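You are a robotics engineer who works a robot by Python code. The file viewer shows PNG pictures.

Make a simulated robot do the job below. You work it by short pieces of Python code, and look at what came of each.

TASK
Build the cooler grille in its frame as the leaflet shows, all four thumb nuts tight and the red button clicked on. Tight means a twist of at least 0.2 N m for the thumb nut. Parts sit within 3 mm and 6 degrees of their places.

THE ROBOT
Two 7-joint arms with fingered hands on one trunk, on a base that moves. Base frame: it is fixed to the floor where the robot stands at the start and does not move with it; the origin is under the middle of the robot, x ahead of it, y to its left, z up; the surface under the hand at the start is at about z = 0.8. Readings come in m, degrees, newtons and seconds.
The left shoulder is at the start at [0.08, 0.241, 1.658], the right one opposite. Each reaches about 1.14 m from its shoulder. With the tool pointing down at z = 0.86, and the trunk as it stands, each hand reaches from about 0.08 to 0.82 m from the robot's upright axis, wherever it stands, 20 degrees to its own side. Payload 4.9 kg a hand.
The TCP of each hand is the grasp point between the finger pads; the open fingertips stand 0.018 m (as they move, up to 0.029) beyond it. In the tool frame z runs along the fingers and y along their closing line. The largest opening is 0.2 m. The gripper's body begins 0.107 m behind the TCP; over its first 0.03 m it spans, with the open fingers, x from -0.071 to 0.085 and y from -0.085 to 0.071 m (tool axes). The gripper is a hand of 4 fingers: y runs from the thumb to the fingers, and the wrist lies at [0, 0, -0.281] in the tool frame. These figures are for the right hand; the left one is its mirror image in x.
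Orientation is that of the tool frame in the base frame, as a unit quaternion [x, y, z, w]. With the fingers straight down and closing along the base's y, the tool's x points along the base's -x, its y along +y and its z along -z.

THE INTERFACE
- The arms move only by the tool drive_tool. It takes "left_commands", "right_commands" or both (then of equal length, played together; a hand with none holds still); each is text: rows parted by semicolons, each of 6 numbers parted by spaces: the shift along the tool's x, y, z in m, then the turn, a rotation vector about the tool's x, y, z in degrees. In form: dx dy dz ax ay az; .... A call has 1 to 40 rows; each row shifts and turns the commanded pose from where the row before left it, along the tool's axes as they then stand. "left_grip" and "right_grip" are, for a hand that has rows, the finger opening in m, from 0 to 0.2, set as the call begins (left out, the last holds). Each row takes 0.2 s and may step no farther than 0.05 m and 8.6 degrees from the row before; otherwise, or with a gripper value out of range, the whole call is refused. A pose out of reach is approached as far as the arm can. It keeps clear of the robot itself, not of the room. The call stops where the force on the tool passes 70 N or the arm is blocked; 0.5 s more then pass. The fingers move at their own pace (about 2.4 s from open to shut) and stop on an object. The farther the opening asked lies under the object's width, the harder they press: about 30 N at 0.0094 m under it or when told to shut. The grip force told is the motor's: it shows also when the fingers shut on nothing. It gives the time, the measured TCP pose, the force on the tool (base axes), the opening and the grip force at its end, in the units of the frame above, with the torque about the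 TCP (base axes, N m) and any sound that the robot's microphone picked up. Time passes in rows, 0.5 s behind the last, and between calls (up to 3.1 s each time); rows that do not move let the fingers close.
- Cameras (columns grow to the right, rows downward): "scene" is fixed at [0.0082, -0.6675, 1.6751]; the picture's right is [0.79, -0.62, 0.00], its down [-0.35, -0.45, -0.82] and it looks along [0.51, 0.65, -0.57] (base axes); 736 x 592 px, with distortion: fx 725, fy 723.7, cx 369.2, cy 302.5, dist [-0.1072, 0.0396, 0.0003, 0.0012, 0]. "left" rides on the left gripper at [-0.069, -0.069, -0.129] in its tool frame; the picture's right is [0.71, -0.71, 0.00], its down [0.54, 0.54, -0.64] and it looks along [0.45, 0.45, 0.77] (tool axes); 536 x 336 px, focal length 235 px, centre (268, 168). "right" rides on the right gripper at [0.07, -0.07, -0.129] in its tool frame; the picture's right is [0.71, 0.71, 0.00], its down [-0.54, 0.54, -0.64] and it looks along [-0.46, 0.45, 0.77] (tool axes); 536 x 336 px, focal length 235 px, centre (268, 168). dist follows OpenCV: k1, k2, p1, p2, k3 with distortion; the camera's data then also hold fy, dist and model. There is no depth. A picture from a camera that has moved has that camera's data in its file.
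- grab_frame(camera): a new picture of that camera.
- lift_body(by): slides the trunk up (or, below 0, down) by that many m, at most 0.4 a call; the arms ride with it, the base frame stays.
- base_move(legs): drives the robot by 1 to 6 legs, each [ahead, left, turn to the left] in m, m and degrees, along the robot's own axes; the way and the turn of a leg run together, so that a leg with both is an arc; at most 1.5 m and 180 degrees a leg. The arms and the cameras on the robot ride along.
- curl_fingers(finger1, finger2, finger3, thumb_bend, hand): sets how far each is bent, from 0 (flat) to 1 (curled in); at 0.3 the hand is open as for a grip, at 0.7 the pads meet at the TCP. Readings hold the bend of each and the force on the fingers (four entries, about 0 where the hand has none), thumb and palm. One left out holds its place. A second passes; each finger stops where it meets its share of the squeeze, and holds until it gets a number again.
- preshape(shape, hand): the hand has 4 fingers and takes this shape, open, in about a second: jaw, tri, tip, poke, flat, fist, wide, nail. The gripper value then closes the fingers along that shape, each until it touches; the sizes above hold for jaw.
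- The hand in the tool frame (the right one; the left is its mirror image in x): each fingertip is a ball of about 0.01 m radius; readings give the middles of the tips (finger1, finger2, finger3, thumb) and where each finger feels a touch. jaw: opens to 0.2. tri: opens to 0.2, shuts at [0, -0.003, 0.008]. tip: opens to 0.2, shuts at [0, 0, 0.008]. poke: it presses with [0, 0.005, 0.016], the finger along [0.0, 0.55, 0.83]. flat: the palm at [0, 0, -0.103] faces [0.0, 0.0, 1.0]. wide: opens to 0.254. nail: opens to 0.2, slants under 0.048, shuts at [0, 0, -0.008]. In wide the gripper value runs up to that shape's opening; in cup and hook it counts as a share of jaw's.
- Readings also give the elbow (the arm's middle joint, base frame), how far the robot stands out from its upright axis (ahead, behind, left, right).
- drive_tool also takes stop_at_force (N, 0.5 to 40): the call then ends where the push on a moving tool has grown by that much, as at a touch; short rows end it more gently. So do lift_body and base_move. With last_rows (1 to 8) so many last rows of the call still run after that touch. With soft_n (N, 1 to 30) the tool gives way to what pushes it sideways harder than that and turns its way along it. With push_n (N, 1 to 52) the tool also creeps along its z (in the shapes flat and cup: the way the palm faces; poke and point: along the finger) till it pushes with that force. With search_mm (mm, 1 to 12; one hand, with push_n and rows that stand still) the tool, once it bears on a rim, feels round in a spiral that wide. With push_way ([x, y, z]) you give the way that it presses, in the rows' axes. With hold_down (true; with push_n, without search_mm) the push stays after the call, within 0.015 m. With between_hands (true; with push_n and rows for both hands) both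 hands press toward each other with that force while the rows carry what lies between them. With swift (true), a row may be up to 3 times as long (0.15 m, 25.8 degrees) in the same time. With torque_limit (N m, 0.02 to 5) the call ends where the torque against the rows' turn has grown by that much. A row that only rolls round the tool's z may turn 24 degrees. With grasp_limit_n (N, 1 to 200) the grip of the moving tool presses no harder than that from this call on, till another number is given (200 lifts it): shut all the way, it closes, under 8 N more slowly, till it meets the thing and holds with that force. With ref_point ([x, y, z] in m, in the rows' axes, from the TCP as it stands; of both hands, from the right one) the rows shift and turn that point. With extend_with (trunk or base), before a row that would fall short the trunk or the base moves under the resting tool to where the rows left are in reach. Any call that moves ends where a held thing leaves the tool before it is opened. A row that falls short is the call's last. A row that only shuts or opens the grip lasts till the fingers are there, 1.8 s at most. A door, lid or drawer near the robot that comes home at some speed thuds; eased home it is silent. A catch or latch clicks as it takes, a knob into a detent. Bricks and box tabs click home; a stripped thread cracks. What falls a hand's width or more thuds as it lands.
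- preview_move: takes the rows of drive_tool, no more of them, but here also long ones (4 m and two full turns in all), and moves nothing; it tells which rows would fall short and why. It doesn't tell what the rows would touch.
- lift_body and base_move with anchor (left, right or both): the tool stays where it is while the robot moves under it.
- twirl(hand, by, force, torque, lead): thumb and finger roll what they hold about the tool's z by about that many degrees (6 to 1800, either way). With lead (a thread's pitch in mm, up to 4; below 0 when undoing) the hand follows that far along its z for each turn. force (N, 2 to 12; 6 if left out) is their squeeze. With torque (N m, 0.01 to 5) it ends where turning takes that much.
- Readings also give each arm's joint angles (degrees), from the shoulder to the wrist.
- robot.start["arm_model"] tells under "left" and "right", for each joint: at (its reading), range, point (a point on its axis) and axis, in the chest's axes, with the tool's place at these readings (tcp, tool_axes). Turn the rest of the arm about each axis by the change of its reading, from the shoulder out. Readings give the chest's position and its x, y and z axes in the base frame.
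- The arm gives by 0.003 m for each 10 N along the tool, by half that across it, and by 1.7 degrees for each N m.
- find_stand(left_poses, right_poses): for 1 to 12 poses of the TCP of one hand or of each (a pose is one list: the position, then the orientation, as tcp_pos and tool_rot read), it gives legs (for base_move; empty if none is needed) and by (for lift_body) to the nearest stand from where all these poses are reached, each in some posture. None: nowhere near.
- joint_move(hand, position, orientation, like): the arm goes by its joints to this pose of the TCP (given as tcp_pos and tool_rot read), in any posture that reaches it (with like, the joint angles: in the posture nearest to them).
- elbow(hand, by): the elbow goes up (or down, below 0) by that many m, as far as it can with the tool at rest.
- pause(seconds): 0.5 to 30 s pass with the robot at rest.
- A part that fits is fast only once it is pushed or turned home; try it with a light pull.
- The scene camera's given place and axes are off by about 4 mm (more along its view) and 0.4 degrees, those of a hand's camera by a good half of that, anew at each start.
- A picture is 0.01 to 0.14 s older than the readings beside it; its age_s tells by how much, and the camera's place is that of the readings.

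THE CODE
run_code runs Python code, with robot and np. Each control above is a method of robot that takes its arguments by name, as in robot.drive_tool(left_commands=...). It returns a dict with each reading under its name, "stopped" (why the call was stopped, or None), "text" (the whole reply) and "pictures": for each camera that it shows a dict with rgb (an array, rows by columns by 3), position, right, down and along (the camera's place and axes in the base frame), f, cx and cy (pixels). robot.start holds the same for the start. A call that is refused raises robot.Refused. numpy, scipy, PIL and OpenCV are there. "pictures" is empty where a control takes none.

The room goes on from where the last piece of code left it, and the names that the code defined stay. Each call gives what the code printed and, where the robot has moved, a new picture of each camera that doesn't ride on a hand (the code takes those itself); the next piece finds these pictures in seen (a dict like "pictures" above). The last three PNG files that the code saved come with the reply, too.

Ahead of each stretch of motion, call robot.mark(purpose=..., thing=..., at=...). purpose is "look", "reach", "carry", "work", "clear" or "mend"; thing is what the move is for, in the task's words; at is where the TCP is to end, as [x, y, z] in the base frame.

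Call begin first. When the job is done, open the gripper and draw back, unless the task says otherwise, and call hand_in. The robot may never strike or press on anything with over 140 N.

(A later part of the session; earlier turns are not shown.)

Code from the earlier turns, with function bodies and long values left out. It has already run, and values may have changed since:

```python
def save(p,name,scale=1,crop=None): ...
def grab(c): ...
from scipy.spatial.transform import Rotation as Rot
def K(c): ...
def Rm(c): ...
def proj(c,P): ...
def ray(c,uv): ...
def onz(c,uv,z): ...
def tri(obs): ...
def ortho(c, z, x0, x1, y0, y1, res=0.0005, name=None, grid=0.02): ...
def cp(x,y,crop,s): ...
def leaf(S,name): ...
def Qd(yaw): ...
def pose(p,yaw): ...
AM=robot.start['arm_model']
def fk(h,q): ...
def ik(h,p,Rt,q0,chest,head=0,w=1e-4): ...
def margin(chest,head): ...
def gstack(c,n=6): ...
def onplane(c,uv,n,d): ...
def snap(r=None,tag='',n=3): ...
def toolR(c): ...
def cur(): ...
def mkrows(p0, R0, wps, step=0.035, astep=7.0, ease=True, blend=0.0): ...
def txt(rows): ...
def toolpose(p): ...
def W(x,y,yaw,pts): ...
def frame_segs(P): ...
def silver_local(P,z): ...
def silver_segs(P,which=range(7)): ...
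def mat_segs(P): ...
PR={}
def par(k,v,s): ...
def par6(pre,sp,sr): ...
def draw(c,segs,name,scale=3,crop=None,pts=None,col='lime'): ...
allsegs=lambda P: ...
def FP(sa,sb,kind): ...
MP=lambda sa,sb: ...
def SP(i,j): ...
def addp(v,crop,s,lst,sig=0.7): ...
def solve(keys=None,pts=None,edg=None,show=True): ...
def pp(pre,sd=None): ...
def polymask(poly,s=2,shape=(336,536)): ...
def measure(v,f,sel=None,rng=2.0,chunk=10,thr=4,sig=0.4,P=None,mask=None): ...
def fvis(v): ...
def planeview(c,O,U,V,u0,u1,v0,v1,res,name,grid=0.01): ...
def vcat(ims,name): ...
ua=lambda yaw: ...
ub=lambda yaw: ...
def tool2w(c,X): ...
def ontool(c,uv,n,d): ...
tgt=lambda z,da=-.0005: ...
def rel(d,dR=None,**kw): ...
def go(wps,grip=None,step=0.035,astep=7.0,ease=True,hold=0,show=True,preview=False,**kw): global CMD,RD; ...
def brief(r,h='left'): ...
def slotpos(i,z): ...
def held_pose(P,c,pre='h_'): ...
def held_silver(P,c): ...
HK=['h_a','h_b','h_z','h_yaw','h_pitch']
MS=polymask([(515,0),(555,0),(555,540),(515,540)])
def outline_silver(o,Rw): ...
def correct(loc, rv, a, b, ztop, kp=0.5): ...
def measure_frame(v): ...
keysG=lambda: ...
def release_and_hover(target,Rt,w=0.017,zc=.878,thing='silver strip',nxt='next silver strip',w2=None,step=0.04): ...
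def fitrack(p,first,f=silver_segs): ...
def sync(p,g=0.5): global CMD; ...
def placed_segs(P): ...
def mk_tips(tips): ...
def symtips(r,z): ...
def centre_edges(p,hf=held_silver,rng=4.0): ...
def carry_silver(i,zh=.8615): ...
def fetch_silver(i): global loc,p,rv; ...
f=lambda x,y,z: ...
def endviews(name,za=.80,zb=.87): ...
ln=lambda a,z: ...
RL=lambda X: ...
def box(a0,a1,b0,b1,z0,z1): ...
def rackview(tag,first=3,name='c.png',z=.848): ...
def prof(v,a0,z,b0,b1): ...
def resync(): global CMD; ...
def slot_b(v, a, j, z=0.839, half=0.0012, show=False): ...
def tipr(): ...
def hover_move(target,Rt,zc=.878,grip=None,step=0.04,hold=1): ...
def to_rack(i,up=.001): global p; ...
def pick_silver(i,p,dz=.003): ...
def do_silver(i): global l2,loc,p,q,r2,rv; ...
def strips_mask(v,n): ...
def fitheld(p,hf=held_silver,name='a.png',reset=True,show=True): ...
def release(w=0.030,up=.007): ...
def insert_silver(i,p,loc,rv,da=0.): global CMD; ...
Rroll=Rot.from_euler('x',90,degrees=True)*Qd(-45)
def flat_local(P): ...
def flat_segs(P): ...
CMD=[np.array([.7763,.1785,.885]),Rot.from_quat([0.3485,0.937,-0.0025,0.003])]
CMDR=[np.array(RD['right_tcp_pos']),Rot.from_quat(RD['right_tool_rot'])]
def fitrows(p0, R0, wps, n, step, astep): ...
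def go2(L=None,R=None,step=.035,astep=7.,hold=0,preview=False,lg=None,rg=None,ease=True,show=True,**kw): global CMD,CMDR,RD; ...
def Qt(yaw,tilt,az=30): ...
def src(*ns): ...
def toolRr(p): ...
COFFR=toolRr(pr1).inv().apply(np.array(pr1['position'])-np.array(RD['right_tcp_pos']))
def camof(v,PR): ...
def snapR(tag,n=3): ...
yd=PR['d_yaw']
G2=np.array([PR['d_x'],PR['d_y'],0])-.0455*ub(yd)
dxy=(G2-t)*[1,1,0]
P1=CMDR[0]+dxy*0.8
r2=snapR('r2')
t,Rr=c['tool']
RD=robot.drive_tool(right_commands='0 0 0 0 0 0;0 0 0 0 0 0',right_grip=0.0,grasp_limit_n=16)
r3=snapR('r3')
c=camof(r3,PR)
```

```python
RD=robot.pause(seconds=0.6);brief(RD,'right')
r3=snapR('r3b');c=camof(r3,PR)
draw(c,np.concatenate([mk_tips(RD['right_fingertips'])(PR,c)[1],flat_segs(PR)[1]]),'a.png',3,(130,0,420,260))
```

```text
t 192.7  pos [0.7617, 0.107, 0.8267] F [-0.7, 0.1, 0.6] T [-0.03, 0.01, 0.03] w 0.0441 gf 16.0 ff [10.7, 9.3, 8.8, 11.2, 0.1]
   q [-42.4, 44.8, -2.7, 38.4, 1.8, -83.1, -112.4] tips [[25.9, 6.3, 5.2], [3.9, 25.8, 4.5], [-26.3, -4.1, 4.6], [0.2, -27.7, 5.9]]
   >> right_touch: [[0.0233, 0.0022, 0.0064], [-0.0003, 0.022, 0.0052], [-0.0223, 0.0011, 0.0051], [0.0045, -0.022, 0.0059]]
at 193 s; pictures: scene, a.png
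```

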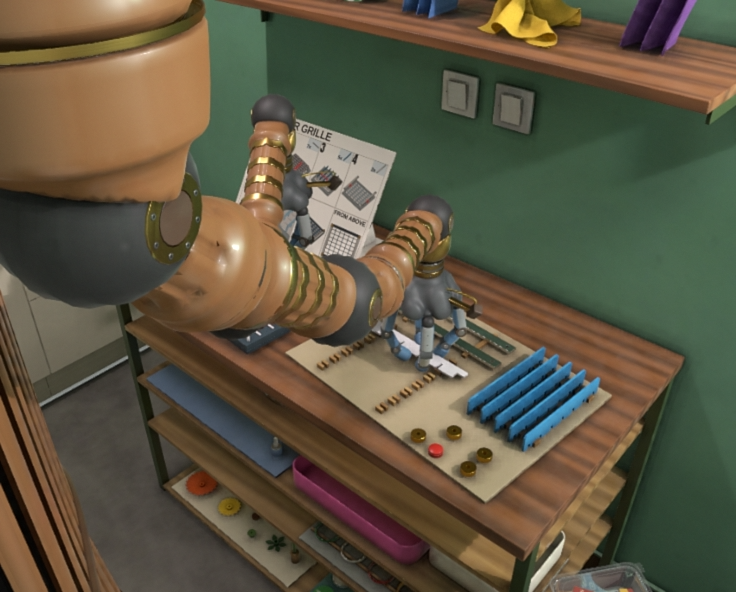

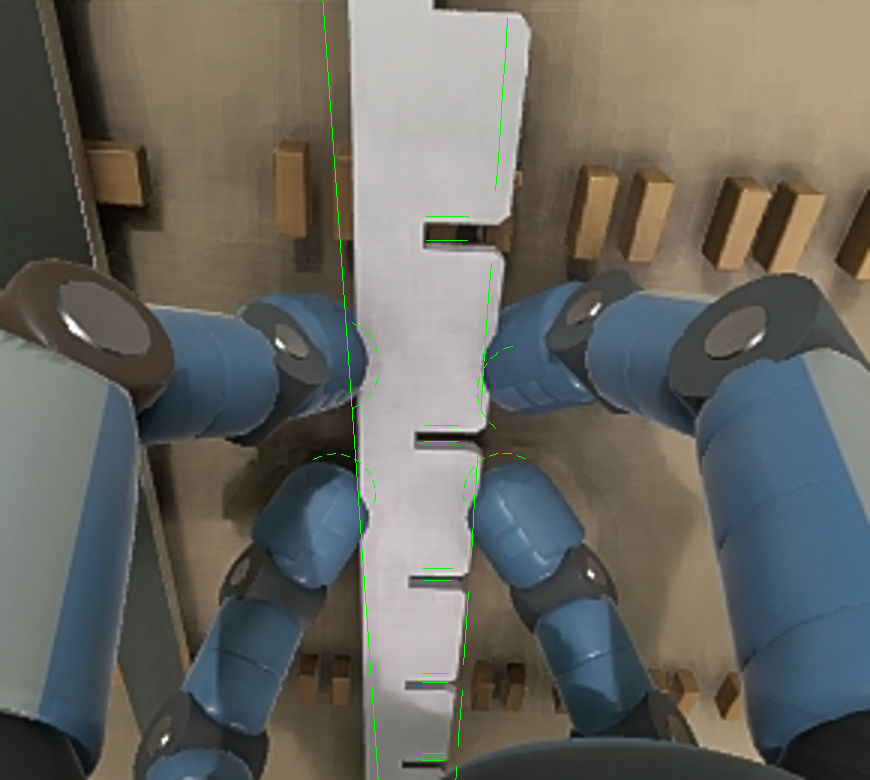

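```python
CMDR=[np.array([0.7621,0.1072,0.828]),CMDR[1]]
go2(None,[(CMDR[0]+[0,0,.03],CMDR[1])],step=.007,hold=1)
RSTR=Qd(45).inv()   # strip axes (a,b,z) in the right tool frame
for k,v,s in(('k_a',0,.003),('k_b',.046,.004),('k_z',-.006,.003),('k_yaw',2.,2),('k_pitch',0,2),('k_roll',0,2)): par(k,v,s)
def heldR_pose(P,tool):
    t,Rr=tool;Rw=Rr*RSTR
    return t+Rw.apply([P['k_a'],P['k_b'],P['k_z']]),Rw*Rot.from_euler('zxy',[P['k_yaw'],P['k_pitch'],P['k_roll']],degrees=True)
def heldR(P,c):
    nm,sg=flat_local(P);o,Rw=heldR_pose(P,c['tool']);return nm,o+Rw.apply(sg.reshape(-1,3)).reshape(sg.shape)
heldR.percam=True
r4=snapR('r4');c=camof(r4,PR)
draw(c,heldR(PR,c)[1],'a.png',3,(130,0,420,280))
```

```text
t 194.5  pos [0.7625, 0.1074, 0.8578] F [-0.1, 0.2, 1.3] T [0.02, 0.04, 0.03] w 0.0416 gf 15.7 ff [16.9, 13.1, 12.5, 17.4, 0.0]
   q [-42.2, 43.5, -3.0, 45.2, 1.9, -88.5, -112.2] tips [[24.7, 3.2, 5.2], [2.8, 23.7, 5.1], [-23.9, -1.8, 5.1], [0.0, -26.4, 6.0]]
   >> right_touch: [[0.0231, 0.0016, 0.0055], [0.0008, 0.0222, 0.0048], [-0.021, 0.0016, 0.0058], [0.0039, -0.0225, 0.0058]]
   >> right joints allow a turn about the tool's z of: [300.0, -60.0]
    right err mm [ 0.4  0.2 -0.2] deg [-0.15  0.05 -0.15]
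at 195 s; pictures: scene, a.png
```

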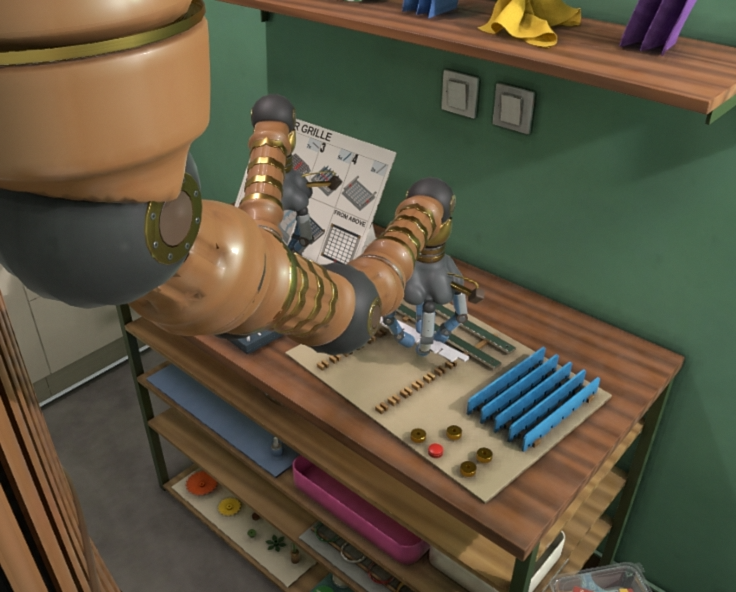

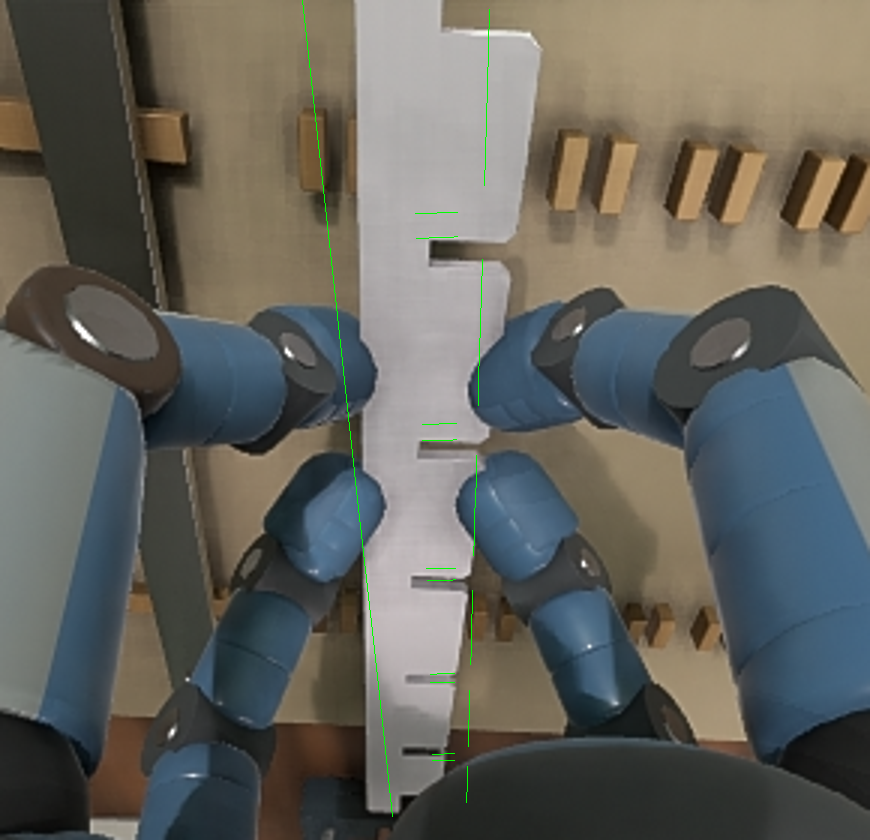

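```python
crop=(130,0,420,280)
def kp(a,b):
    def f(P):
        o,Rw=heldR_pose(P,camof(r4,P)['tool']);return o+Rw.apply([a,b,0])
    return f
ps=PR['s_ps'];sw=PR['sw']
obs=[((0,-2*ps-sw),(429,240)),((0,-2*ps+sw),(429,265)),((0,-ps-sw),(418,441)),((0,-ps+sw),(418,457)),((0,-sw),(411,576)),((0,ps-sw),(406,675)),((0,2*ps-sw),(402,748)),((.002,-.1318),(441,30)),((.015,.147),(366,810))]
pts=[(r4,kp(*a),np.array(cp(*u,crop,3)),.7) for a,u in obs]
KK=['k_a','k_b','k_z','k_yaw','k_pitch','k_roll']
solve(KK,pts,[]);pp('k_')
MR=np.ones((336,536),np.uint8);MR[98:196,:]=0;MR[245:,:]=0
for rg in(2,1.2):
    E=[measure(r4,heldR,lambda n:n in('bot','top'),rng=rg,thr=8,mask=MR)];sd=solve(KK,pts,E)
pp('k_',sd)
draw(c,heldR(PR,c)[1],'a.png',3,crop,E[0][4])
```

```text
pt rms 1.44
k_a=0.0023  k_b=0.0497  k_z=-0.0067  k_yaw=-2.1227  k_pitch=-2.4540  k_roll=0.2246
pt rms 1.69
 edge r4 heldR 14 med|r| px 0.22
pt rms 1.69
 edge r4 heldR 14 med|r| px 0.21
k_a=0.0014(0.0001)  k_b=0.0496(0.0003)  k_z=-0.0065(0.0004)  k_yaw=-1.8132(0.1036)  k_pitch=-2.5497(0.2753)  k_roll=1.0023(1.8056)
at 195 s; pictures: a.png
```

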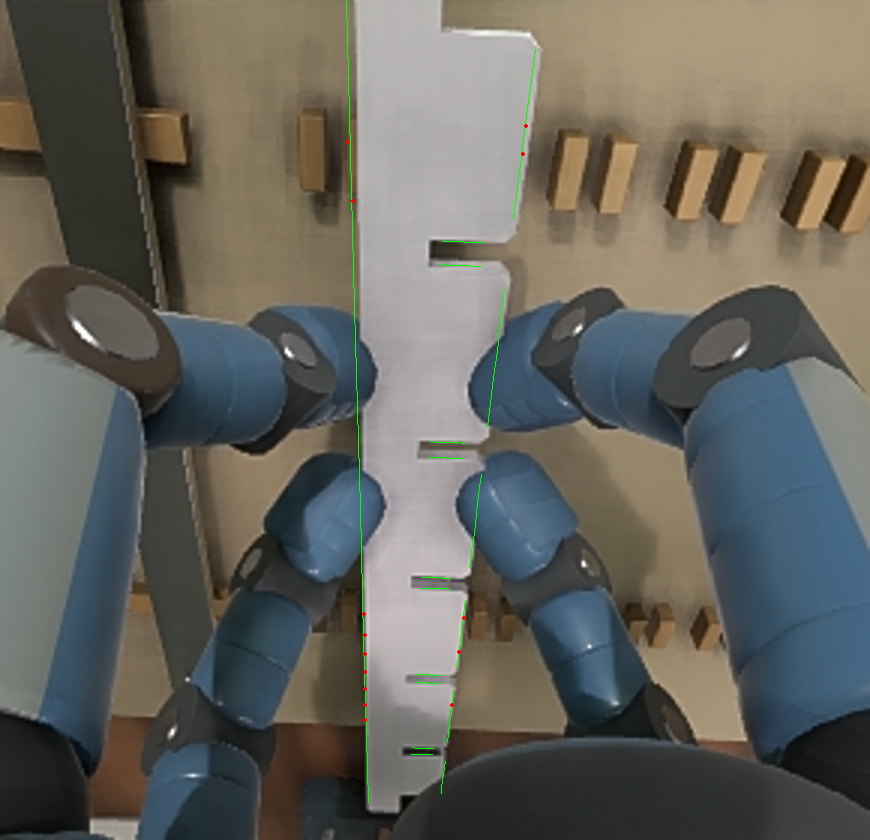

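```python
def toolcam(v):
    c=camof(v,PR);t,Rr=c['tool'];d=dict(c);d['position']=Rr.inv().apply(c['position']-t)
    for k in('right','down','along'): d[k]=Rr.inv().apply(c[k])
    return d
tc=toolcam(r4)
for u in[(722,345),(568,323)]: print(onplane(tc,cp(*u,crop,3),np.array([0,1.,0]),-.012).round(4))
for u in[(112,322),(295,350)]: print(onplane(tc,cp(*u,crop,3),np.array([1.,0,0]),.012).round(4))
def fingerpts(t,Rr,prof):
    out=[]
    for ax in([1,0,0],[0,1,0],[-1,0,0],[0,-1,0]):
        P=np.array([np.array(ax)*r+[0,0,z] for r,z in prof])
        for a,b in zip(P[:-1],P[1:]): out.append(np.linspace(a,b,12))
    return t+Rr.apply(np.concatenate(out))
print(Rroll.as_matrix().round(3), (Rot.from_euler('x',90,degrees=True)*Qd(-45)).as_matrix().round(3))
```

```text
[ 0.0648 -0.012  -0.0512]
[ 0.0472 -0.012  -0.0191]
[ 0.012  -0.0682 -0.0499]
[ 0.012  -0.0432 -0.0235]
[[-0.707  0.707  0.   ]
 [ 0.     0.     1.   ]
 [ 0.707  0.707 -0.   ]] [[-0.707  0.707  0.   ]
 [ 0.     0.     1.   ]
 [ 0.707  0.707 -0.   ]]
at 195 s; pictures: none, as the robot has not moved
```

```python
from scipy.spatial.distance import cdist
profR=[(.024,.006),(.045,-.021),(.066,-.05),(.057,-.105)];profL=[(.02,.008),(.042,-.02),(.064,-.052),(.057,-.105)]
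# right pose so that the strip is upright along +x
Rs_goal=Rot.from_euler('x',90,degrees=True)*Rot.from_euler('z',-90,degrees=True)  # flat-strip axes in world
Rk=Rot.from_euler('zxy',[PR['k_yaw'],PR['k_pitch']*.3,0],degrees=True)
RH=Rs_goal*Rk.inv()*RSTR.inv();TH=np.array([.59,.14,.925])
o,Rw=heldR_pose(PR,(TH,RH));print(o,Rw.as_matrix().round(3))
for bo in(.072,.076):
    TL=o+Rw.apply([-.015,bo,-.002]);print(TL,cdist(fingerpts(TH,RH,profR),fingerpts(TL,Qd(45),profL)).min())
Rw2=[(np.array([.755,.105,.885]),Qd(48)),(np.array([.69,.10,.925]),Rot.from_euler('x',18,degrees=True)*Qd(-15)),(np.array([.63,.12,.935]),Rot.from_euler('x',50,degrees=True)*Qd(-42)),(TH,RH)]
go2(None,Rw2,step=.025,astep=7.5,preview=True)
# path check of strip ends and hand extremes
rows=mkrows(*CMDR,Rw2,.025,7.5);p,Rr=CMDR[0].copy(),CMDR[1]
for r in rows:
    p=p+Rr.apply(r[:3]);Rr=Rr*Rot.from_rotvec(r[3:],degrees=True);o_,R_=heldR_pose(PR,(p,Rr))
    e=o_+R_.apply([[.015,-.147,0],[.015,.147,0]]);fp=fingerpts(p,Rr,profR);cam=p+Rr.apply(COFFR)
    print(p.round(3),e.round(3).tolist(),'fing z',fp[:,2].min().round(3),'cam',cam.round(3))
```

```text
[0.6396692  0.14585806 0.925207  ] [[ 0.     0.999  0.032]
 [ 0.016  0.032 -0.999]
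 [-1.     0.001 -0.016]]
[0.71156601 0.14989    0.94029315] 0.0401635107273235
[0.715564   0.15001671 0.94029622] 0.043445029888654764
22 every row is in reach
right fingertips at the last pose, as now bent (base frame): [[0.574, 0.146, 0.945], [0.605, 0.145, 0.945], [0.606, 0.145, 0.908], [0.572, 0.147, 0.906]]
[0.759 0.106 0.87 ] [[0.781, 0.01, 0.87], [0.759, 0.303, 0.857]] fing z 0.864 cam [0.77  0.009 0.999]
[0.752 0.105 0.887] [[0.765, 0.007, 0.885], [0.772, 0.301, 0.875]] fing z 0.88 cam [0.754 0.005 1.015]
[0.745 0.104 0.891] [[0.745, 0.006, 0.887], [0.788, 0.297, 0.886]] fing z 0.884 cam [7.370e-01 1.000e-03 1.016e+00]
[0.738 0.104 0.896] [[0.726, 0.006, 0.888], [0.804, 0.29, 0.895]] fing z 0.888 cam [ 0.719 -0.002  1.018]
[0.73  0.103 0.9  ] [[0.706, 0.008, 0.89], [0.819, 0.279, 0.904]] fing z 0.891 cam [ 0.701 -0.004  1.019]
[0.723 0.103 0.905] [[0.687, 0.012, 0.892], [0.833, 0.266, 0.912]] fing z 0.895 cam [ 0.683 -0.004  1.021]
[0.715 0.102 0.909] [[0.669, 0.017, 0.895], [0.845, 0.251, 0.919]] fing z 0.899 cam [ 0.665 -0.002  1.023]
[0.708 0.101 0.914] [[0.651, 0.023, 0.897], [0.855, 0.233, 0.925]] fing z 0.903 cam [6.470e-01 1.000e-03 1.026e+00]
[0.701 0.101 0.918] [[0.634, 0.031, 0.901], [0.863, 0.212, 0.931]] fing z 0.906 cam [0.629 0.005 1.028]
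[0.693 0.1   0.923] [[0.618, 0.039, 0.905], [0.869, 0.191, 0.935]] fing z 0.91 cam [0.613 0.01  1.031]
[0.684 0.102 0.926] [[0.603, 0.05, 0.907], [0.868, 0.174, 0.937]] fing z 0.912 cam [0.599 0.012 1.031]
[0.674 0.105 0.928] [[0.588, 0.061, 0.908], [0.862, 0.164, 0.937]] fing z 0.913 cam [0.587 0.012 1.028]
[0.663 0.109 0.93 ] [[0.574, 0.073, 0.91], [0.855, 0.153, 0.934]] fing z 0.913 cam [0.574 0.012 1.025]
[0.652 0.113 0.931] [[0.56, 0.085, 0.913], [0.847, 0.143, 0.931]] fing z 0.914 cam [0.561 0.013 1.021]
[0.642 0.116 0.933] [[0.547, 0.096, 0.917], [0.838, 0.133, 0.925]] fing z 0.916 cam [0.547 0.015 1.018]
[0.631 0.12  0.935] [[0.534, 0.108, 0.921], [0.828, 0.124, 0.919]] fing z 0.917 cam [0.533 0.017 1.014]
[0.623 0.123 0.933] [[0.526, 0.115, 0.919], [0.82, 0.128, 0.917]] fing z 0.915 cam [0.525 0.012 1.   ]
[0.616 0.127 0.931] [[0.519, 0.12, 0.917], [0.813, 0.133, 0.915]] fing z 0.909 cam [0.517 0.009 0.983]
[0.608 0.131 0.93 ] [[0.511, 0.126, 0.914], [0.805, 0.138, 0.913]] fing z 0.899 cam [0.51  0.007 0.966]
[0.601 0.134 0.928] [[0.504, 0.132, 0.913], [0.798, 0.143, 0.912]] fing z 0.89 cam [0.502 0.007 0.948]
[0.594 0.138 0.926] [[0.496, 0.138, 0.911], [0.79, 0.148, 0.911]] fing z 0.881 cam [0.494 0.01  0.93 ]
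[0.59  0.14  0.925] [[0.493, 0.141, 0.91], [0.787, 0.151, 0.91]] fing z 0.877 cam [0.49  0.012 0.921]
at 195 s; pictures: scene
```

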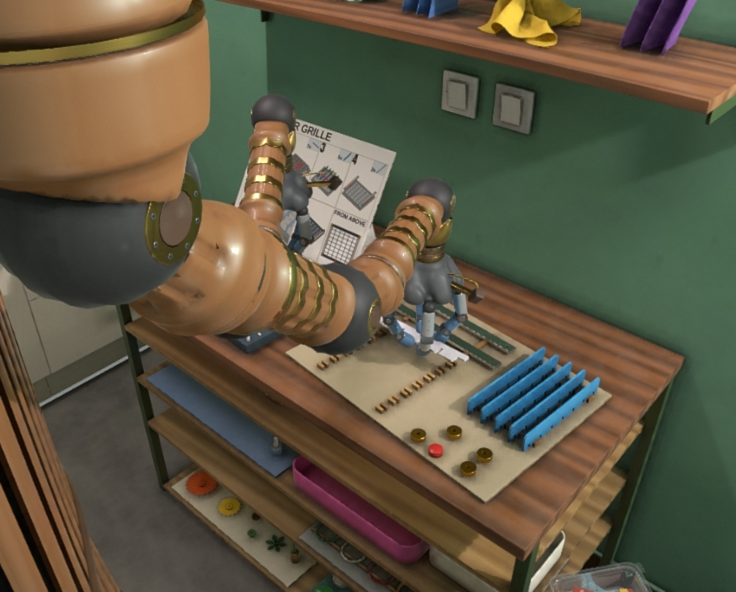

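```python
robot.mark(purpose='mend',thing='silver strip 7 (stand it upright for the left hand)',at=[.59,.14,.925])
go2(None,Rw2,step=.025,astep=7.5,hold=1)
r5=snapR('r5');c=camof(r5,PR)
draw(c,heldR(PR,c)[1],'a.png',3,(130,0,420,280))
```

```text
t 199.6  pos [0.5898, 0.1416, 0.925] F [-0.2, -0.4, 0.0] T [0.0, 0.03, 0.0] w 0.0429 gf 14.8 ff [14.4, 29.7, 27.8, 14.5, 0.0]
   q [-59.0, 8.2, 36.3, 71.5, 87.6, -78.6, -58.8] tips [[26.3, 2.9, 6.4], [1.2, 26.0, 6.6], [-25.1, -2.1, 5.1], [0.0, -26.4, 6.0]]
   >> right_touch: [[0.0238, 0.0006, 0.0061], [-0.0031, 0.0255, 0.0117], [-0.0214, 0.0019, 0.0142], [0.0046, -0.0231, 0.0066]]
   >> right joints allow a turn about the tool's z of: [230.0, -110.0]
    right err mm [-0.2  1.6  0. ] deg [0.15 0.25 0.09]
at 200 s; pictures: scene, a.png
```

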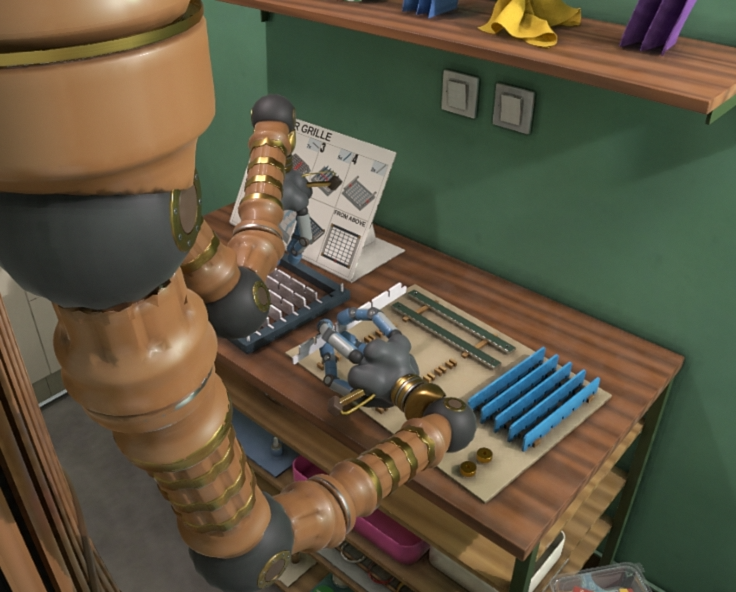

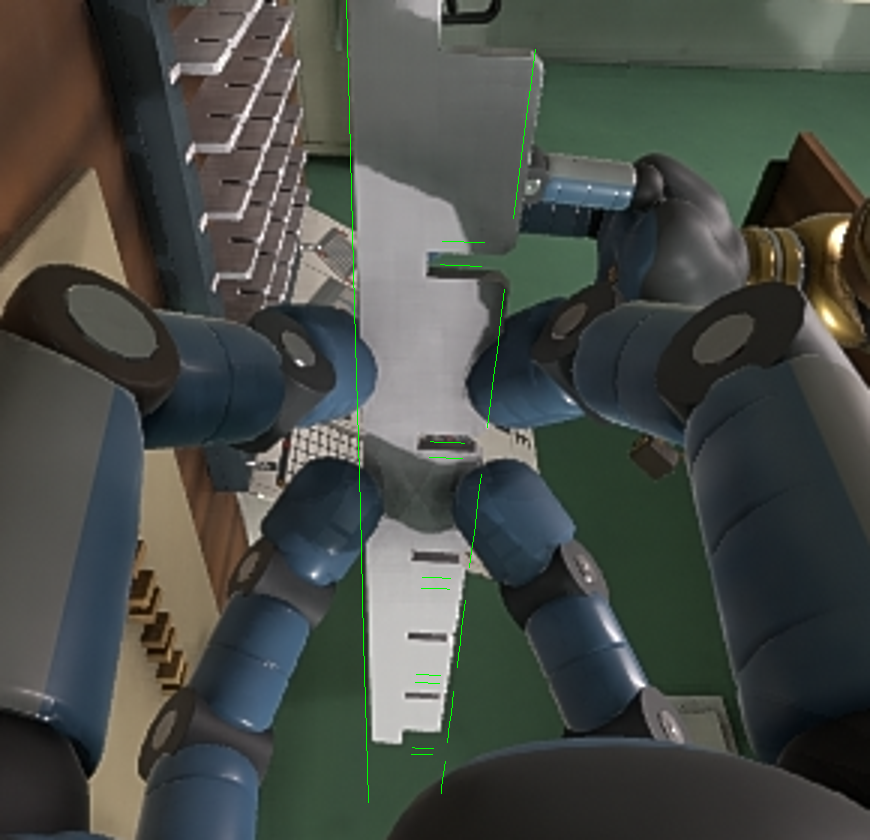

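```python
def kp5(a,b):
    def f(P):
        o,Rw=heldR_pose(P,camof(r5,P)['tool']);return o+Rw.apply([a,b,0])
    return f
for k,s in(('k_a',.004),('k_b',.005),('k_z',.02),('k_yaw',4),('k_pitch',15),('k_roll',6)): par(k,PR[k],s)
obs=[((0,-2*ps-sw),(427,253)),((0,-2*ps+sw),(427,278)),((0,-ps-sw),(418,436)),((0,-ps+sw),(418,451)),((0,-sw),(411,550)),((0,ps-sw),(408,632)),((0,2*ps-sw),(405,693)),((.002,-.1318),(441,48)),((.015,.147),(373,742)),((-.015,.130),(441,731)),((-.015,-.129),(544,62))]
pts=[(r5,kp5(*a),np.array(cp(*u,crop,3)),.7) for a,u in obs]
sc=seen['scene'];sc['cal']='sc'
sd=solve(KK,pts,[]);pp('k_',sd)
draw(c,heldR(PR,c)[1],'a.png',3,crop)
draw(camof(sc,PR),heldR(PR,c)[1],'b.png',6,(280,265,430,385))
o,Rw=heldR_pose(PR,c['tool']);print(o,Rw.as_matrix().round(3))
```

```text
pt rms 2.03
k_a=0.0019(0.0002)  k_b=0.0483(0.0005)  k_z=-0.0152(0.0008)  k_yaw=-1.9012(0.4934)  k_pitch=-10.9197(0.3186)  k_roll=0.9261(2.4976)
[0.63814365 0.15621665 0.92552822] [[-0.005  0.984  0.178]
 [ 0.013  0.179 -0.984]
 [-1.    -0.003 -0.014]]
at 200 s; pictures: a.png, b.png
```

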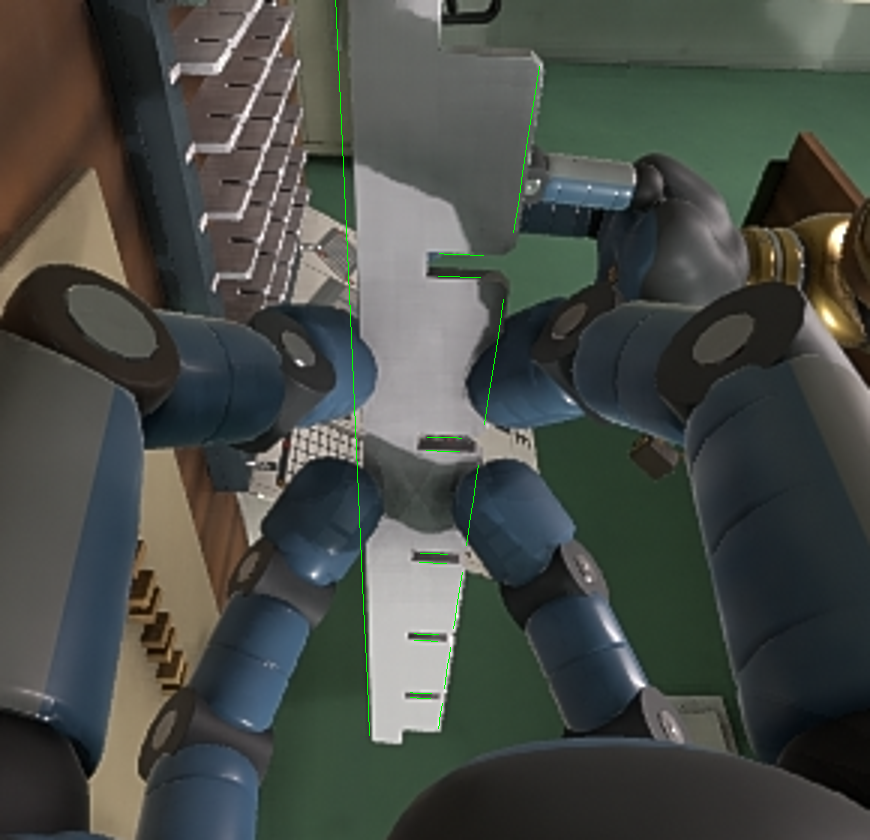

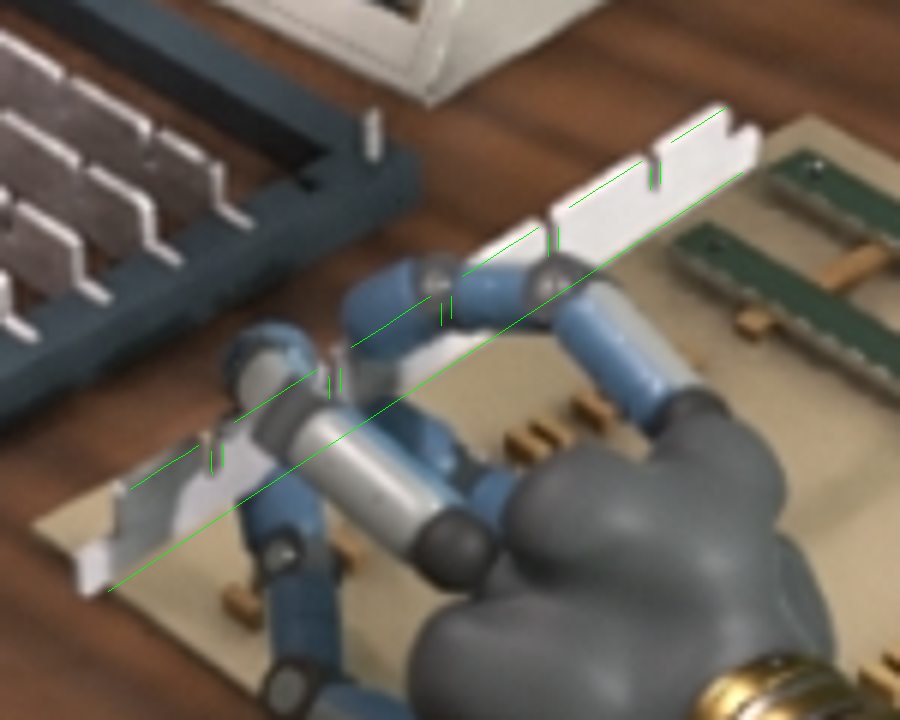

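```python
ys=np.degrees(np.arctan2(Rw.as_matrix()[1,1],Rw.as_matrix()[0,1]));TL=o+Rw.apply([-.015,.073,-.002]);print(ys,TL)
print(cdist(fingerpts(c['tool'][0],c['tool'][1],profR),fingerpts(TL,Qd(ys+45),[(.03,.008),(.05,-.02),(.068,-.052),(.057,-.105)])).min())
Lw2=[(np.array([.70,.27,.975]),Qd(42)),(TL+[0,.01,.035],Qd(ys+45)),(TL+[0,0,.024],Qd(ys+45))]
go2(Lw2+[(TL-[0,0,.005],Qd(ys+45))],None,step=.04,preview=True)
print(AM['left']['range'],RD['left_joint angles'],RD['left_elbow'],RD['right_elbow'])
print(ik('left',TL+[0,0,.03],Qd(ys+45),np.array(RD['left_joint angles']),np.array(RD['chest position']),-12.9))
```

```text
10.283733873739736 [0.70969039 0.17102241 0.94035569]
0.047520559105052915
9 every row is in reach
left fingertips at the last pose, as now bent (base frame): [[0.723, 0.19, 0.928], [0.688, 0.184, 0.928], [0.695, 0.149, 0.928], [0.729, 0.156, 0.928]]
[[-107.0, 107.0], [-66.0, 124.0], [-147.0, 147.0], [2.0, 147.0], [-164.0, 164.0], [-115.0, 115.0], [-172.0, 172.0]] [-20.0, 22.3, 73.5, 110.7, -23.5, -115.4, 55.1] [0.3936, 0.1314, 1.0801] [0.1951, -0.2216, 1.0507]
(array([ -53.01248146,   37.19690498,   85.41517095,  112.29675251,
        -40.18395043, -110.49335075,  110.6526039 ]), np.float64(1.1877705404528457e-08), np.float64(2.632081000007701e-05))
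at 200 s; pictures: scene
```

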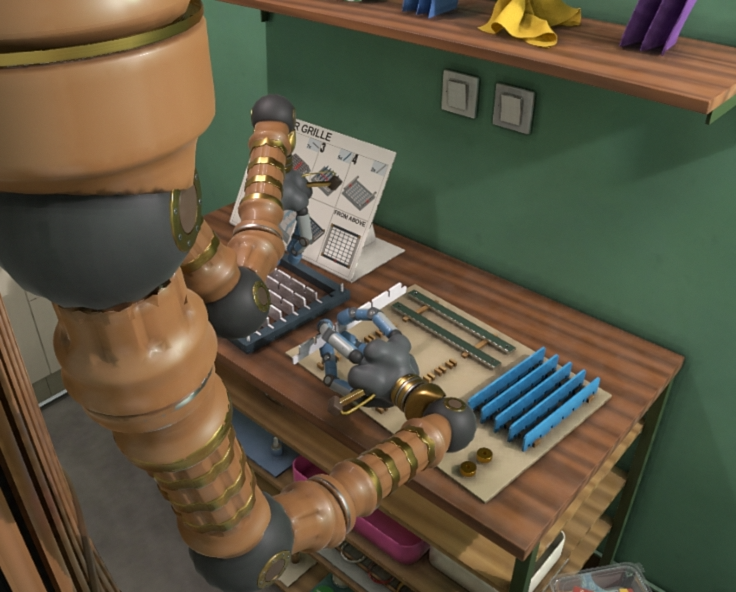

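```python
robot.mark(purpose='mend',thing='silver strip 7 (take it over with the left hand)',at=[float(v) for v in TL])
go2(Lw2,None,step=.04,lg=.042);brief(RD,'right')
l6=snap(RD,'l6',2);par6('vl6_',.0004,.08);r6=snapR('r6',2)
def heldRw(P):
    nm,sg=flat_local(P);o,Rw=heldR_pose(P,camof(r6,P)['tool']);return nm,o+Rw.apply(sg.reshape(-1,3)).reshape(sg.shape)
draw(camof(l6,PR),heldRw(PR)[1],'a.png',3,(130,0,420,280))
draw(camof(r6,PR),heldRw(PR)[1],'b.png',3,crop)
```

```text
t 202.4  pos [0.709, 0.1693, 0.9669] F [0.2, -0.6, 0.6] T [0.04, 0.0, 0.01] w 0.0422 gf 0.1 ff [0.0, 0.0, 0.1, 0.0, 0.0]
   q [-52.9, 53.9, 98.2, 113.6, -53.3, -97.4, 97.0] tips [[-31.6, 0.0, 7.9], [0.3, 31.3, 7.5], [30.7, 0.4, 7.7], [-0.2, -30.5, 8.2]]
   >> right_touch: [[0.0241, 0.0013, 0.0064], [-0.0025, 0.0249, 0.0117], [-0.0221, 0.0025, 0.0142], [0.0039, -0.0228, 0.0061]]
    left err mm [-0.7 -1.7  2.5] deg [-0.3  -0.16 -0.36]
t 202.4  pos [0.5893, 0.1397, 0.9259] F [0.3, -0.7, -0.4] T [0.0, 0.03, 0.02] w 0.0427 gf 14.9 ff [14.2, 29.3, 27.0, 14.0, 0.1]
   q [-59.0, 8.2, 36.2, 71.7, 87.6, -78.5, -58.6] tips [[26.3, 2.9, 6.4], [1.2, 26.0, 6.6], [-25.1, -2.1, 5.1], [0.0, -26.4, 6.0]]
   >> right_touch: [[0.0241, 0.0013, 0.0064], [-0.0025, 0.0249, 0.0117], [-0.0221, 0.0025, 0.0142], [0.0039, -0.0228, 0.0061]]
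at 202 s; pictures: scene, a.png, b.png
```

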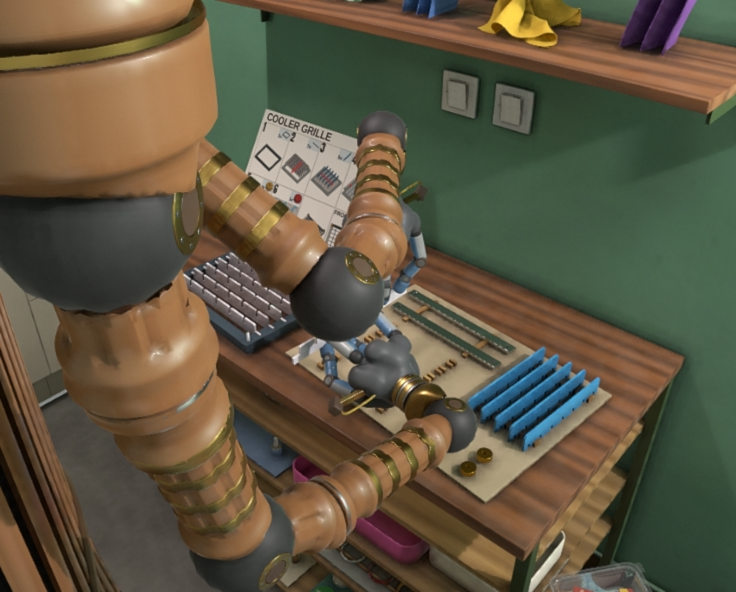

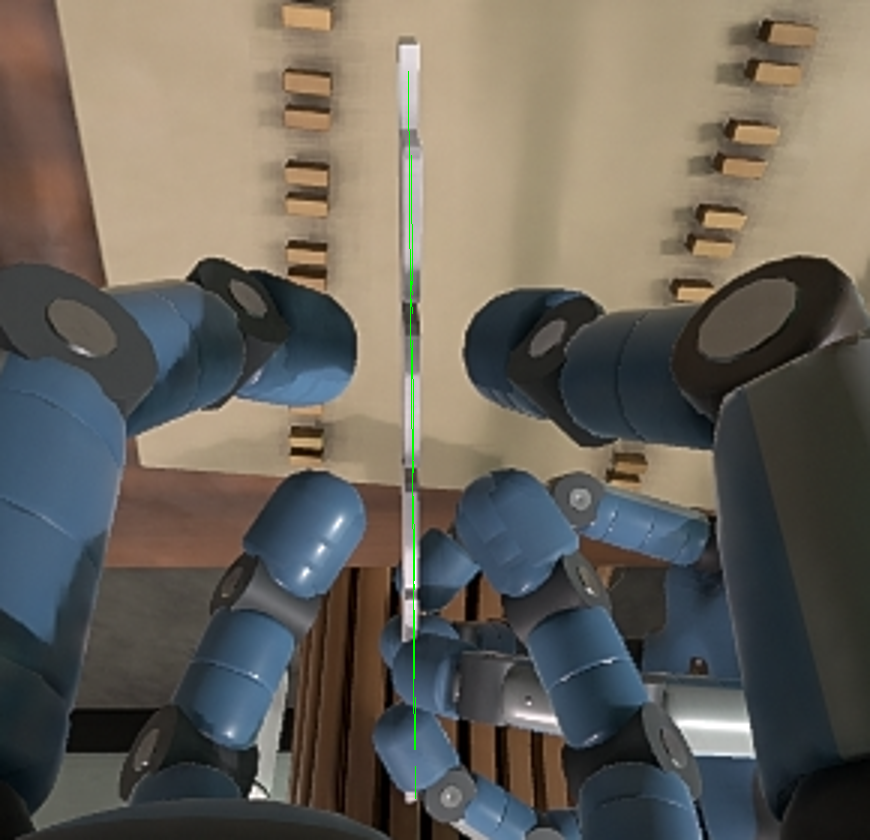

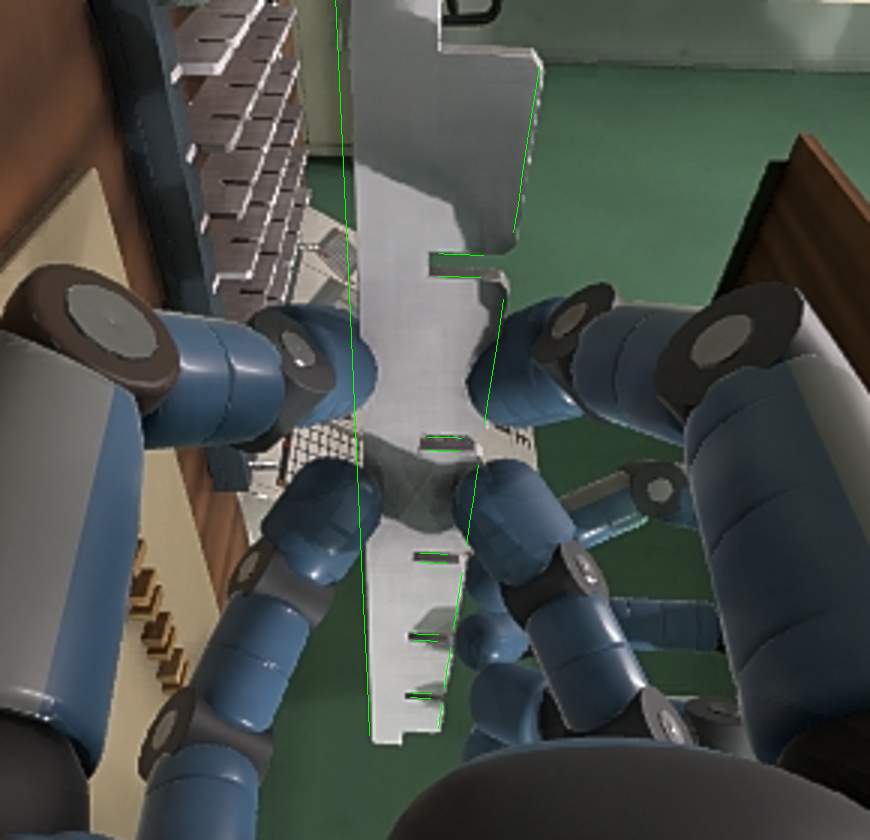

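```python
for k,v,s in zip(HK,[0,0.073,-.0265,0,0],[.003,.003,.002,2,.5]): par(k,v,s)
ML=np.ones((336,536),np.uint8);ML[200:,:]=0
for rg in(3,1.5):
    E=[measure(l6,held_silver,lambda n:n=='side',rng=rg,thr=8,mask=ML,sig=.3)];solve(['h_a','h_yaw'],[],E)
pp('h_')
draw(camof(l6,PR),held_silver(PR,camof(l6,PR))[1],'a.png',5,(220,0,320,220),E[0][4])
```

```text
edge l6 held_silver 24 med|r| px 0.32
 edge l6 held_silver 24 med|r| px 0.24
h_a=0.0004  h_b=0.0730  h_z=-0.0265  h_yaw=-0.3359  h_pitch=0.0000
at 202 s; pictures: a.png
```

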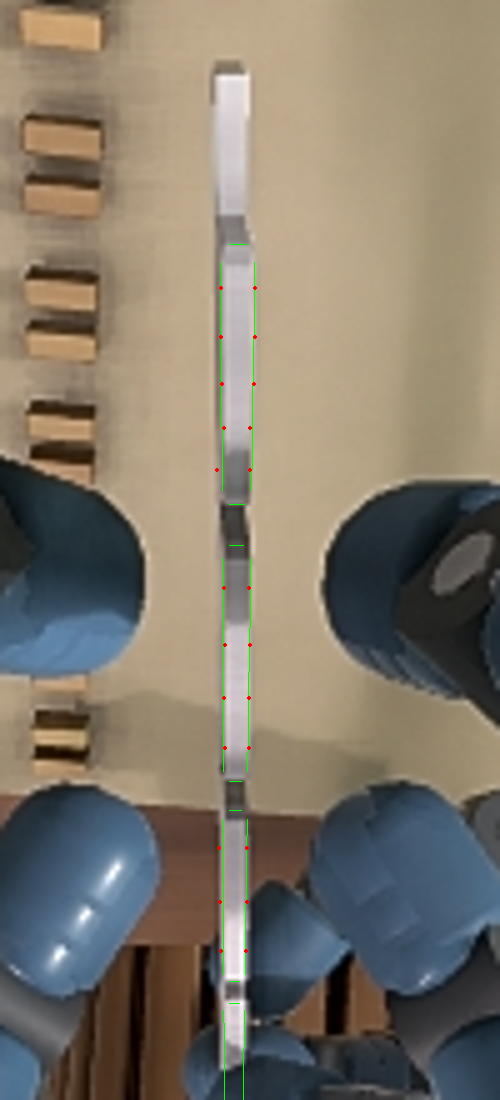

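```python
sync(l6)
c=camof(l6,PR);oo,RR=held_pose(PR,c)
Tg=oo+RR.apply([0,-.071,0.0005]);print(Tg,CMD[0])
go([(Tg,CMD[1])],step=.009,grip=.03,stop_at_force=4)
l7=snap(RD,'l7',2);par6('vl7_',.0004,.08)
PR['h_z']=(oo-camof(l7,PR)['tool'][0])[2];par('h_z',PR['h_z'],.002);par('h_b',.071,.002)
for rg in(3,1.5):
    E=[measure(l7,held_silver,lambda n:n=='side',rng=rg,thr=8,mask=ML&MS*0+ML,sig=.3)];solve(['h_a','h_yaw'],[],E)
pp('h_')
draw(camof(l7,PR),held_silver(PR,camof(l7,PR))[1],'a.png',4,(190,0,350,240),E[0][4])
```

```text
[0.70744473 0.16782734 0.94093097] [0.70933651 0.16829176 0.96693501]
t 204.0  pos [0.7068, 0.1694, 0.9387] F [-0.1, 0.2, 0.7] T [0.01, 0.0, -0.02] w 0.0298 gf 0.0 ff [0.0, 0.0, 0.0, 0.1, 0.0]
   q [-53.6, 52.7, 100.6, 111.7, -51.2, -95.0, 97.9] tips [[-25.4, 0.9, 7.9], [-0.5, 25.1, 7.6], [24.8, 1.2, 8.3], [-0.2, -24.3, 7.8]]
   >> right_touch: [[0.0242, 0.0006, 0.0061], [-0.0034, 0.0246, 0.0116], [-0.0222, 0.0015, 0.0141], [0.0042, -0.0227, 0.0063]]
   err mm [-0.6  1.6 -2.2] deg [-0.17 -0.07 -0.18]
 edge l7 held_silver 22 med|r| px 0.18
 edge l7 held_silver 22 med|r| px 0.18
h_a=-0.0002  h_b=0.0710  h_z=0.0013  h_yaw=-0.2086  h_pitch=0.0000
at 204 s; pictures: scene, a.png
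```

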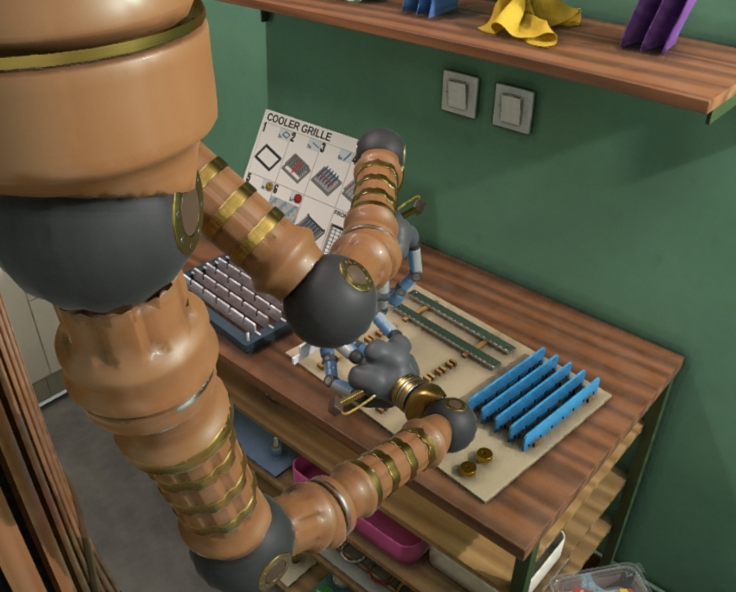

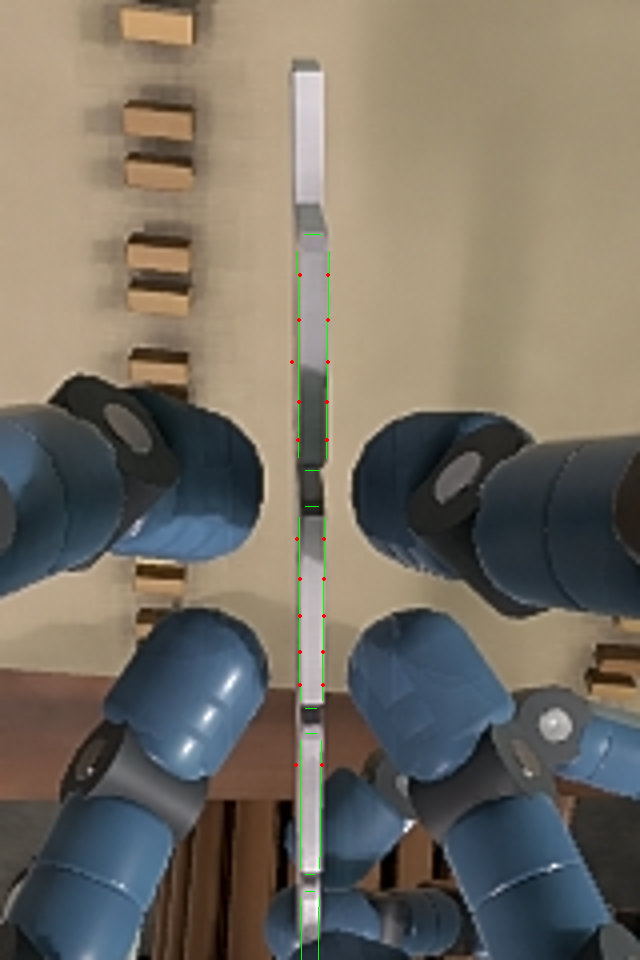

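```python
RD=robot.drive_tool(left_commands='0 0 0 0 0 0;0 0 0 0 0 0;0 0 0 0 0 0;0 0 0 0 0 0',left_grip=0.0,grasp_limit_n=22);brief(RD);brief(RD,'right')
```

```text
t 205.9  pos [0.7065, 0.1698, 0.9387] F [0.2, 0.2, -0.4] T [0.14, 0.02, 0.01] w 0.0076 gf 22.4 ff [0.0, 0.0, 0.0, 18.8, 0.0]
   q [-53.7, 52.6, 100.6, 111.7, -51.3, -94.9, 98.0] tips [[-9.3, 0.0, 7.4], [0.0, 10.4, 7.2], [11.0, -1.3, 6.1], [0.2, -11.3, 5.9]]
   >> left_touch: [-, -, -, [0.0004, -0.0062, 0.0062]]
   >> right_touch: [[0.0249, -0.0003, 0.0058], [-0.0022, 0.0254, 0.0136], [-0.0216, 0.0017, 0.0123], [0.0042, -0.0222, 0.0053]]
t 205.9  pos [0.5892, 0.1395, 0.9259] F [1.5, -1.2, 1.1] T [-0.1, -0.09, -0.08] w 0.0434 gf 14.8 ff [15.4, 25.1, 21.2, 16.2, 0.0]
   q [-59.1, 8.0, 36.2, 72.0, 87.5, -78.3, -58.6] tips [[26.2, 2.6, 6.0], [1.2, 26.0, 6.6], [-25.1, -2.1, 5.1], [0.0, -26.4, 6.0]]
   >> left_touch: [-, -, -, [0.0004, -0.0062, 0.0062]]
   >> right_touch: [[0.0249, -0.0003, 0.0058], [-0.0022, 0.0254, 0.0136], [-0.0216, 0.0017, 0.0123], [0.0042, -0.0222, 0.0053]]
at 206 s; pictures: scene
```

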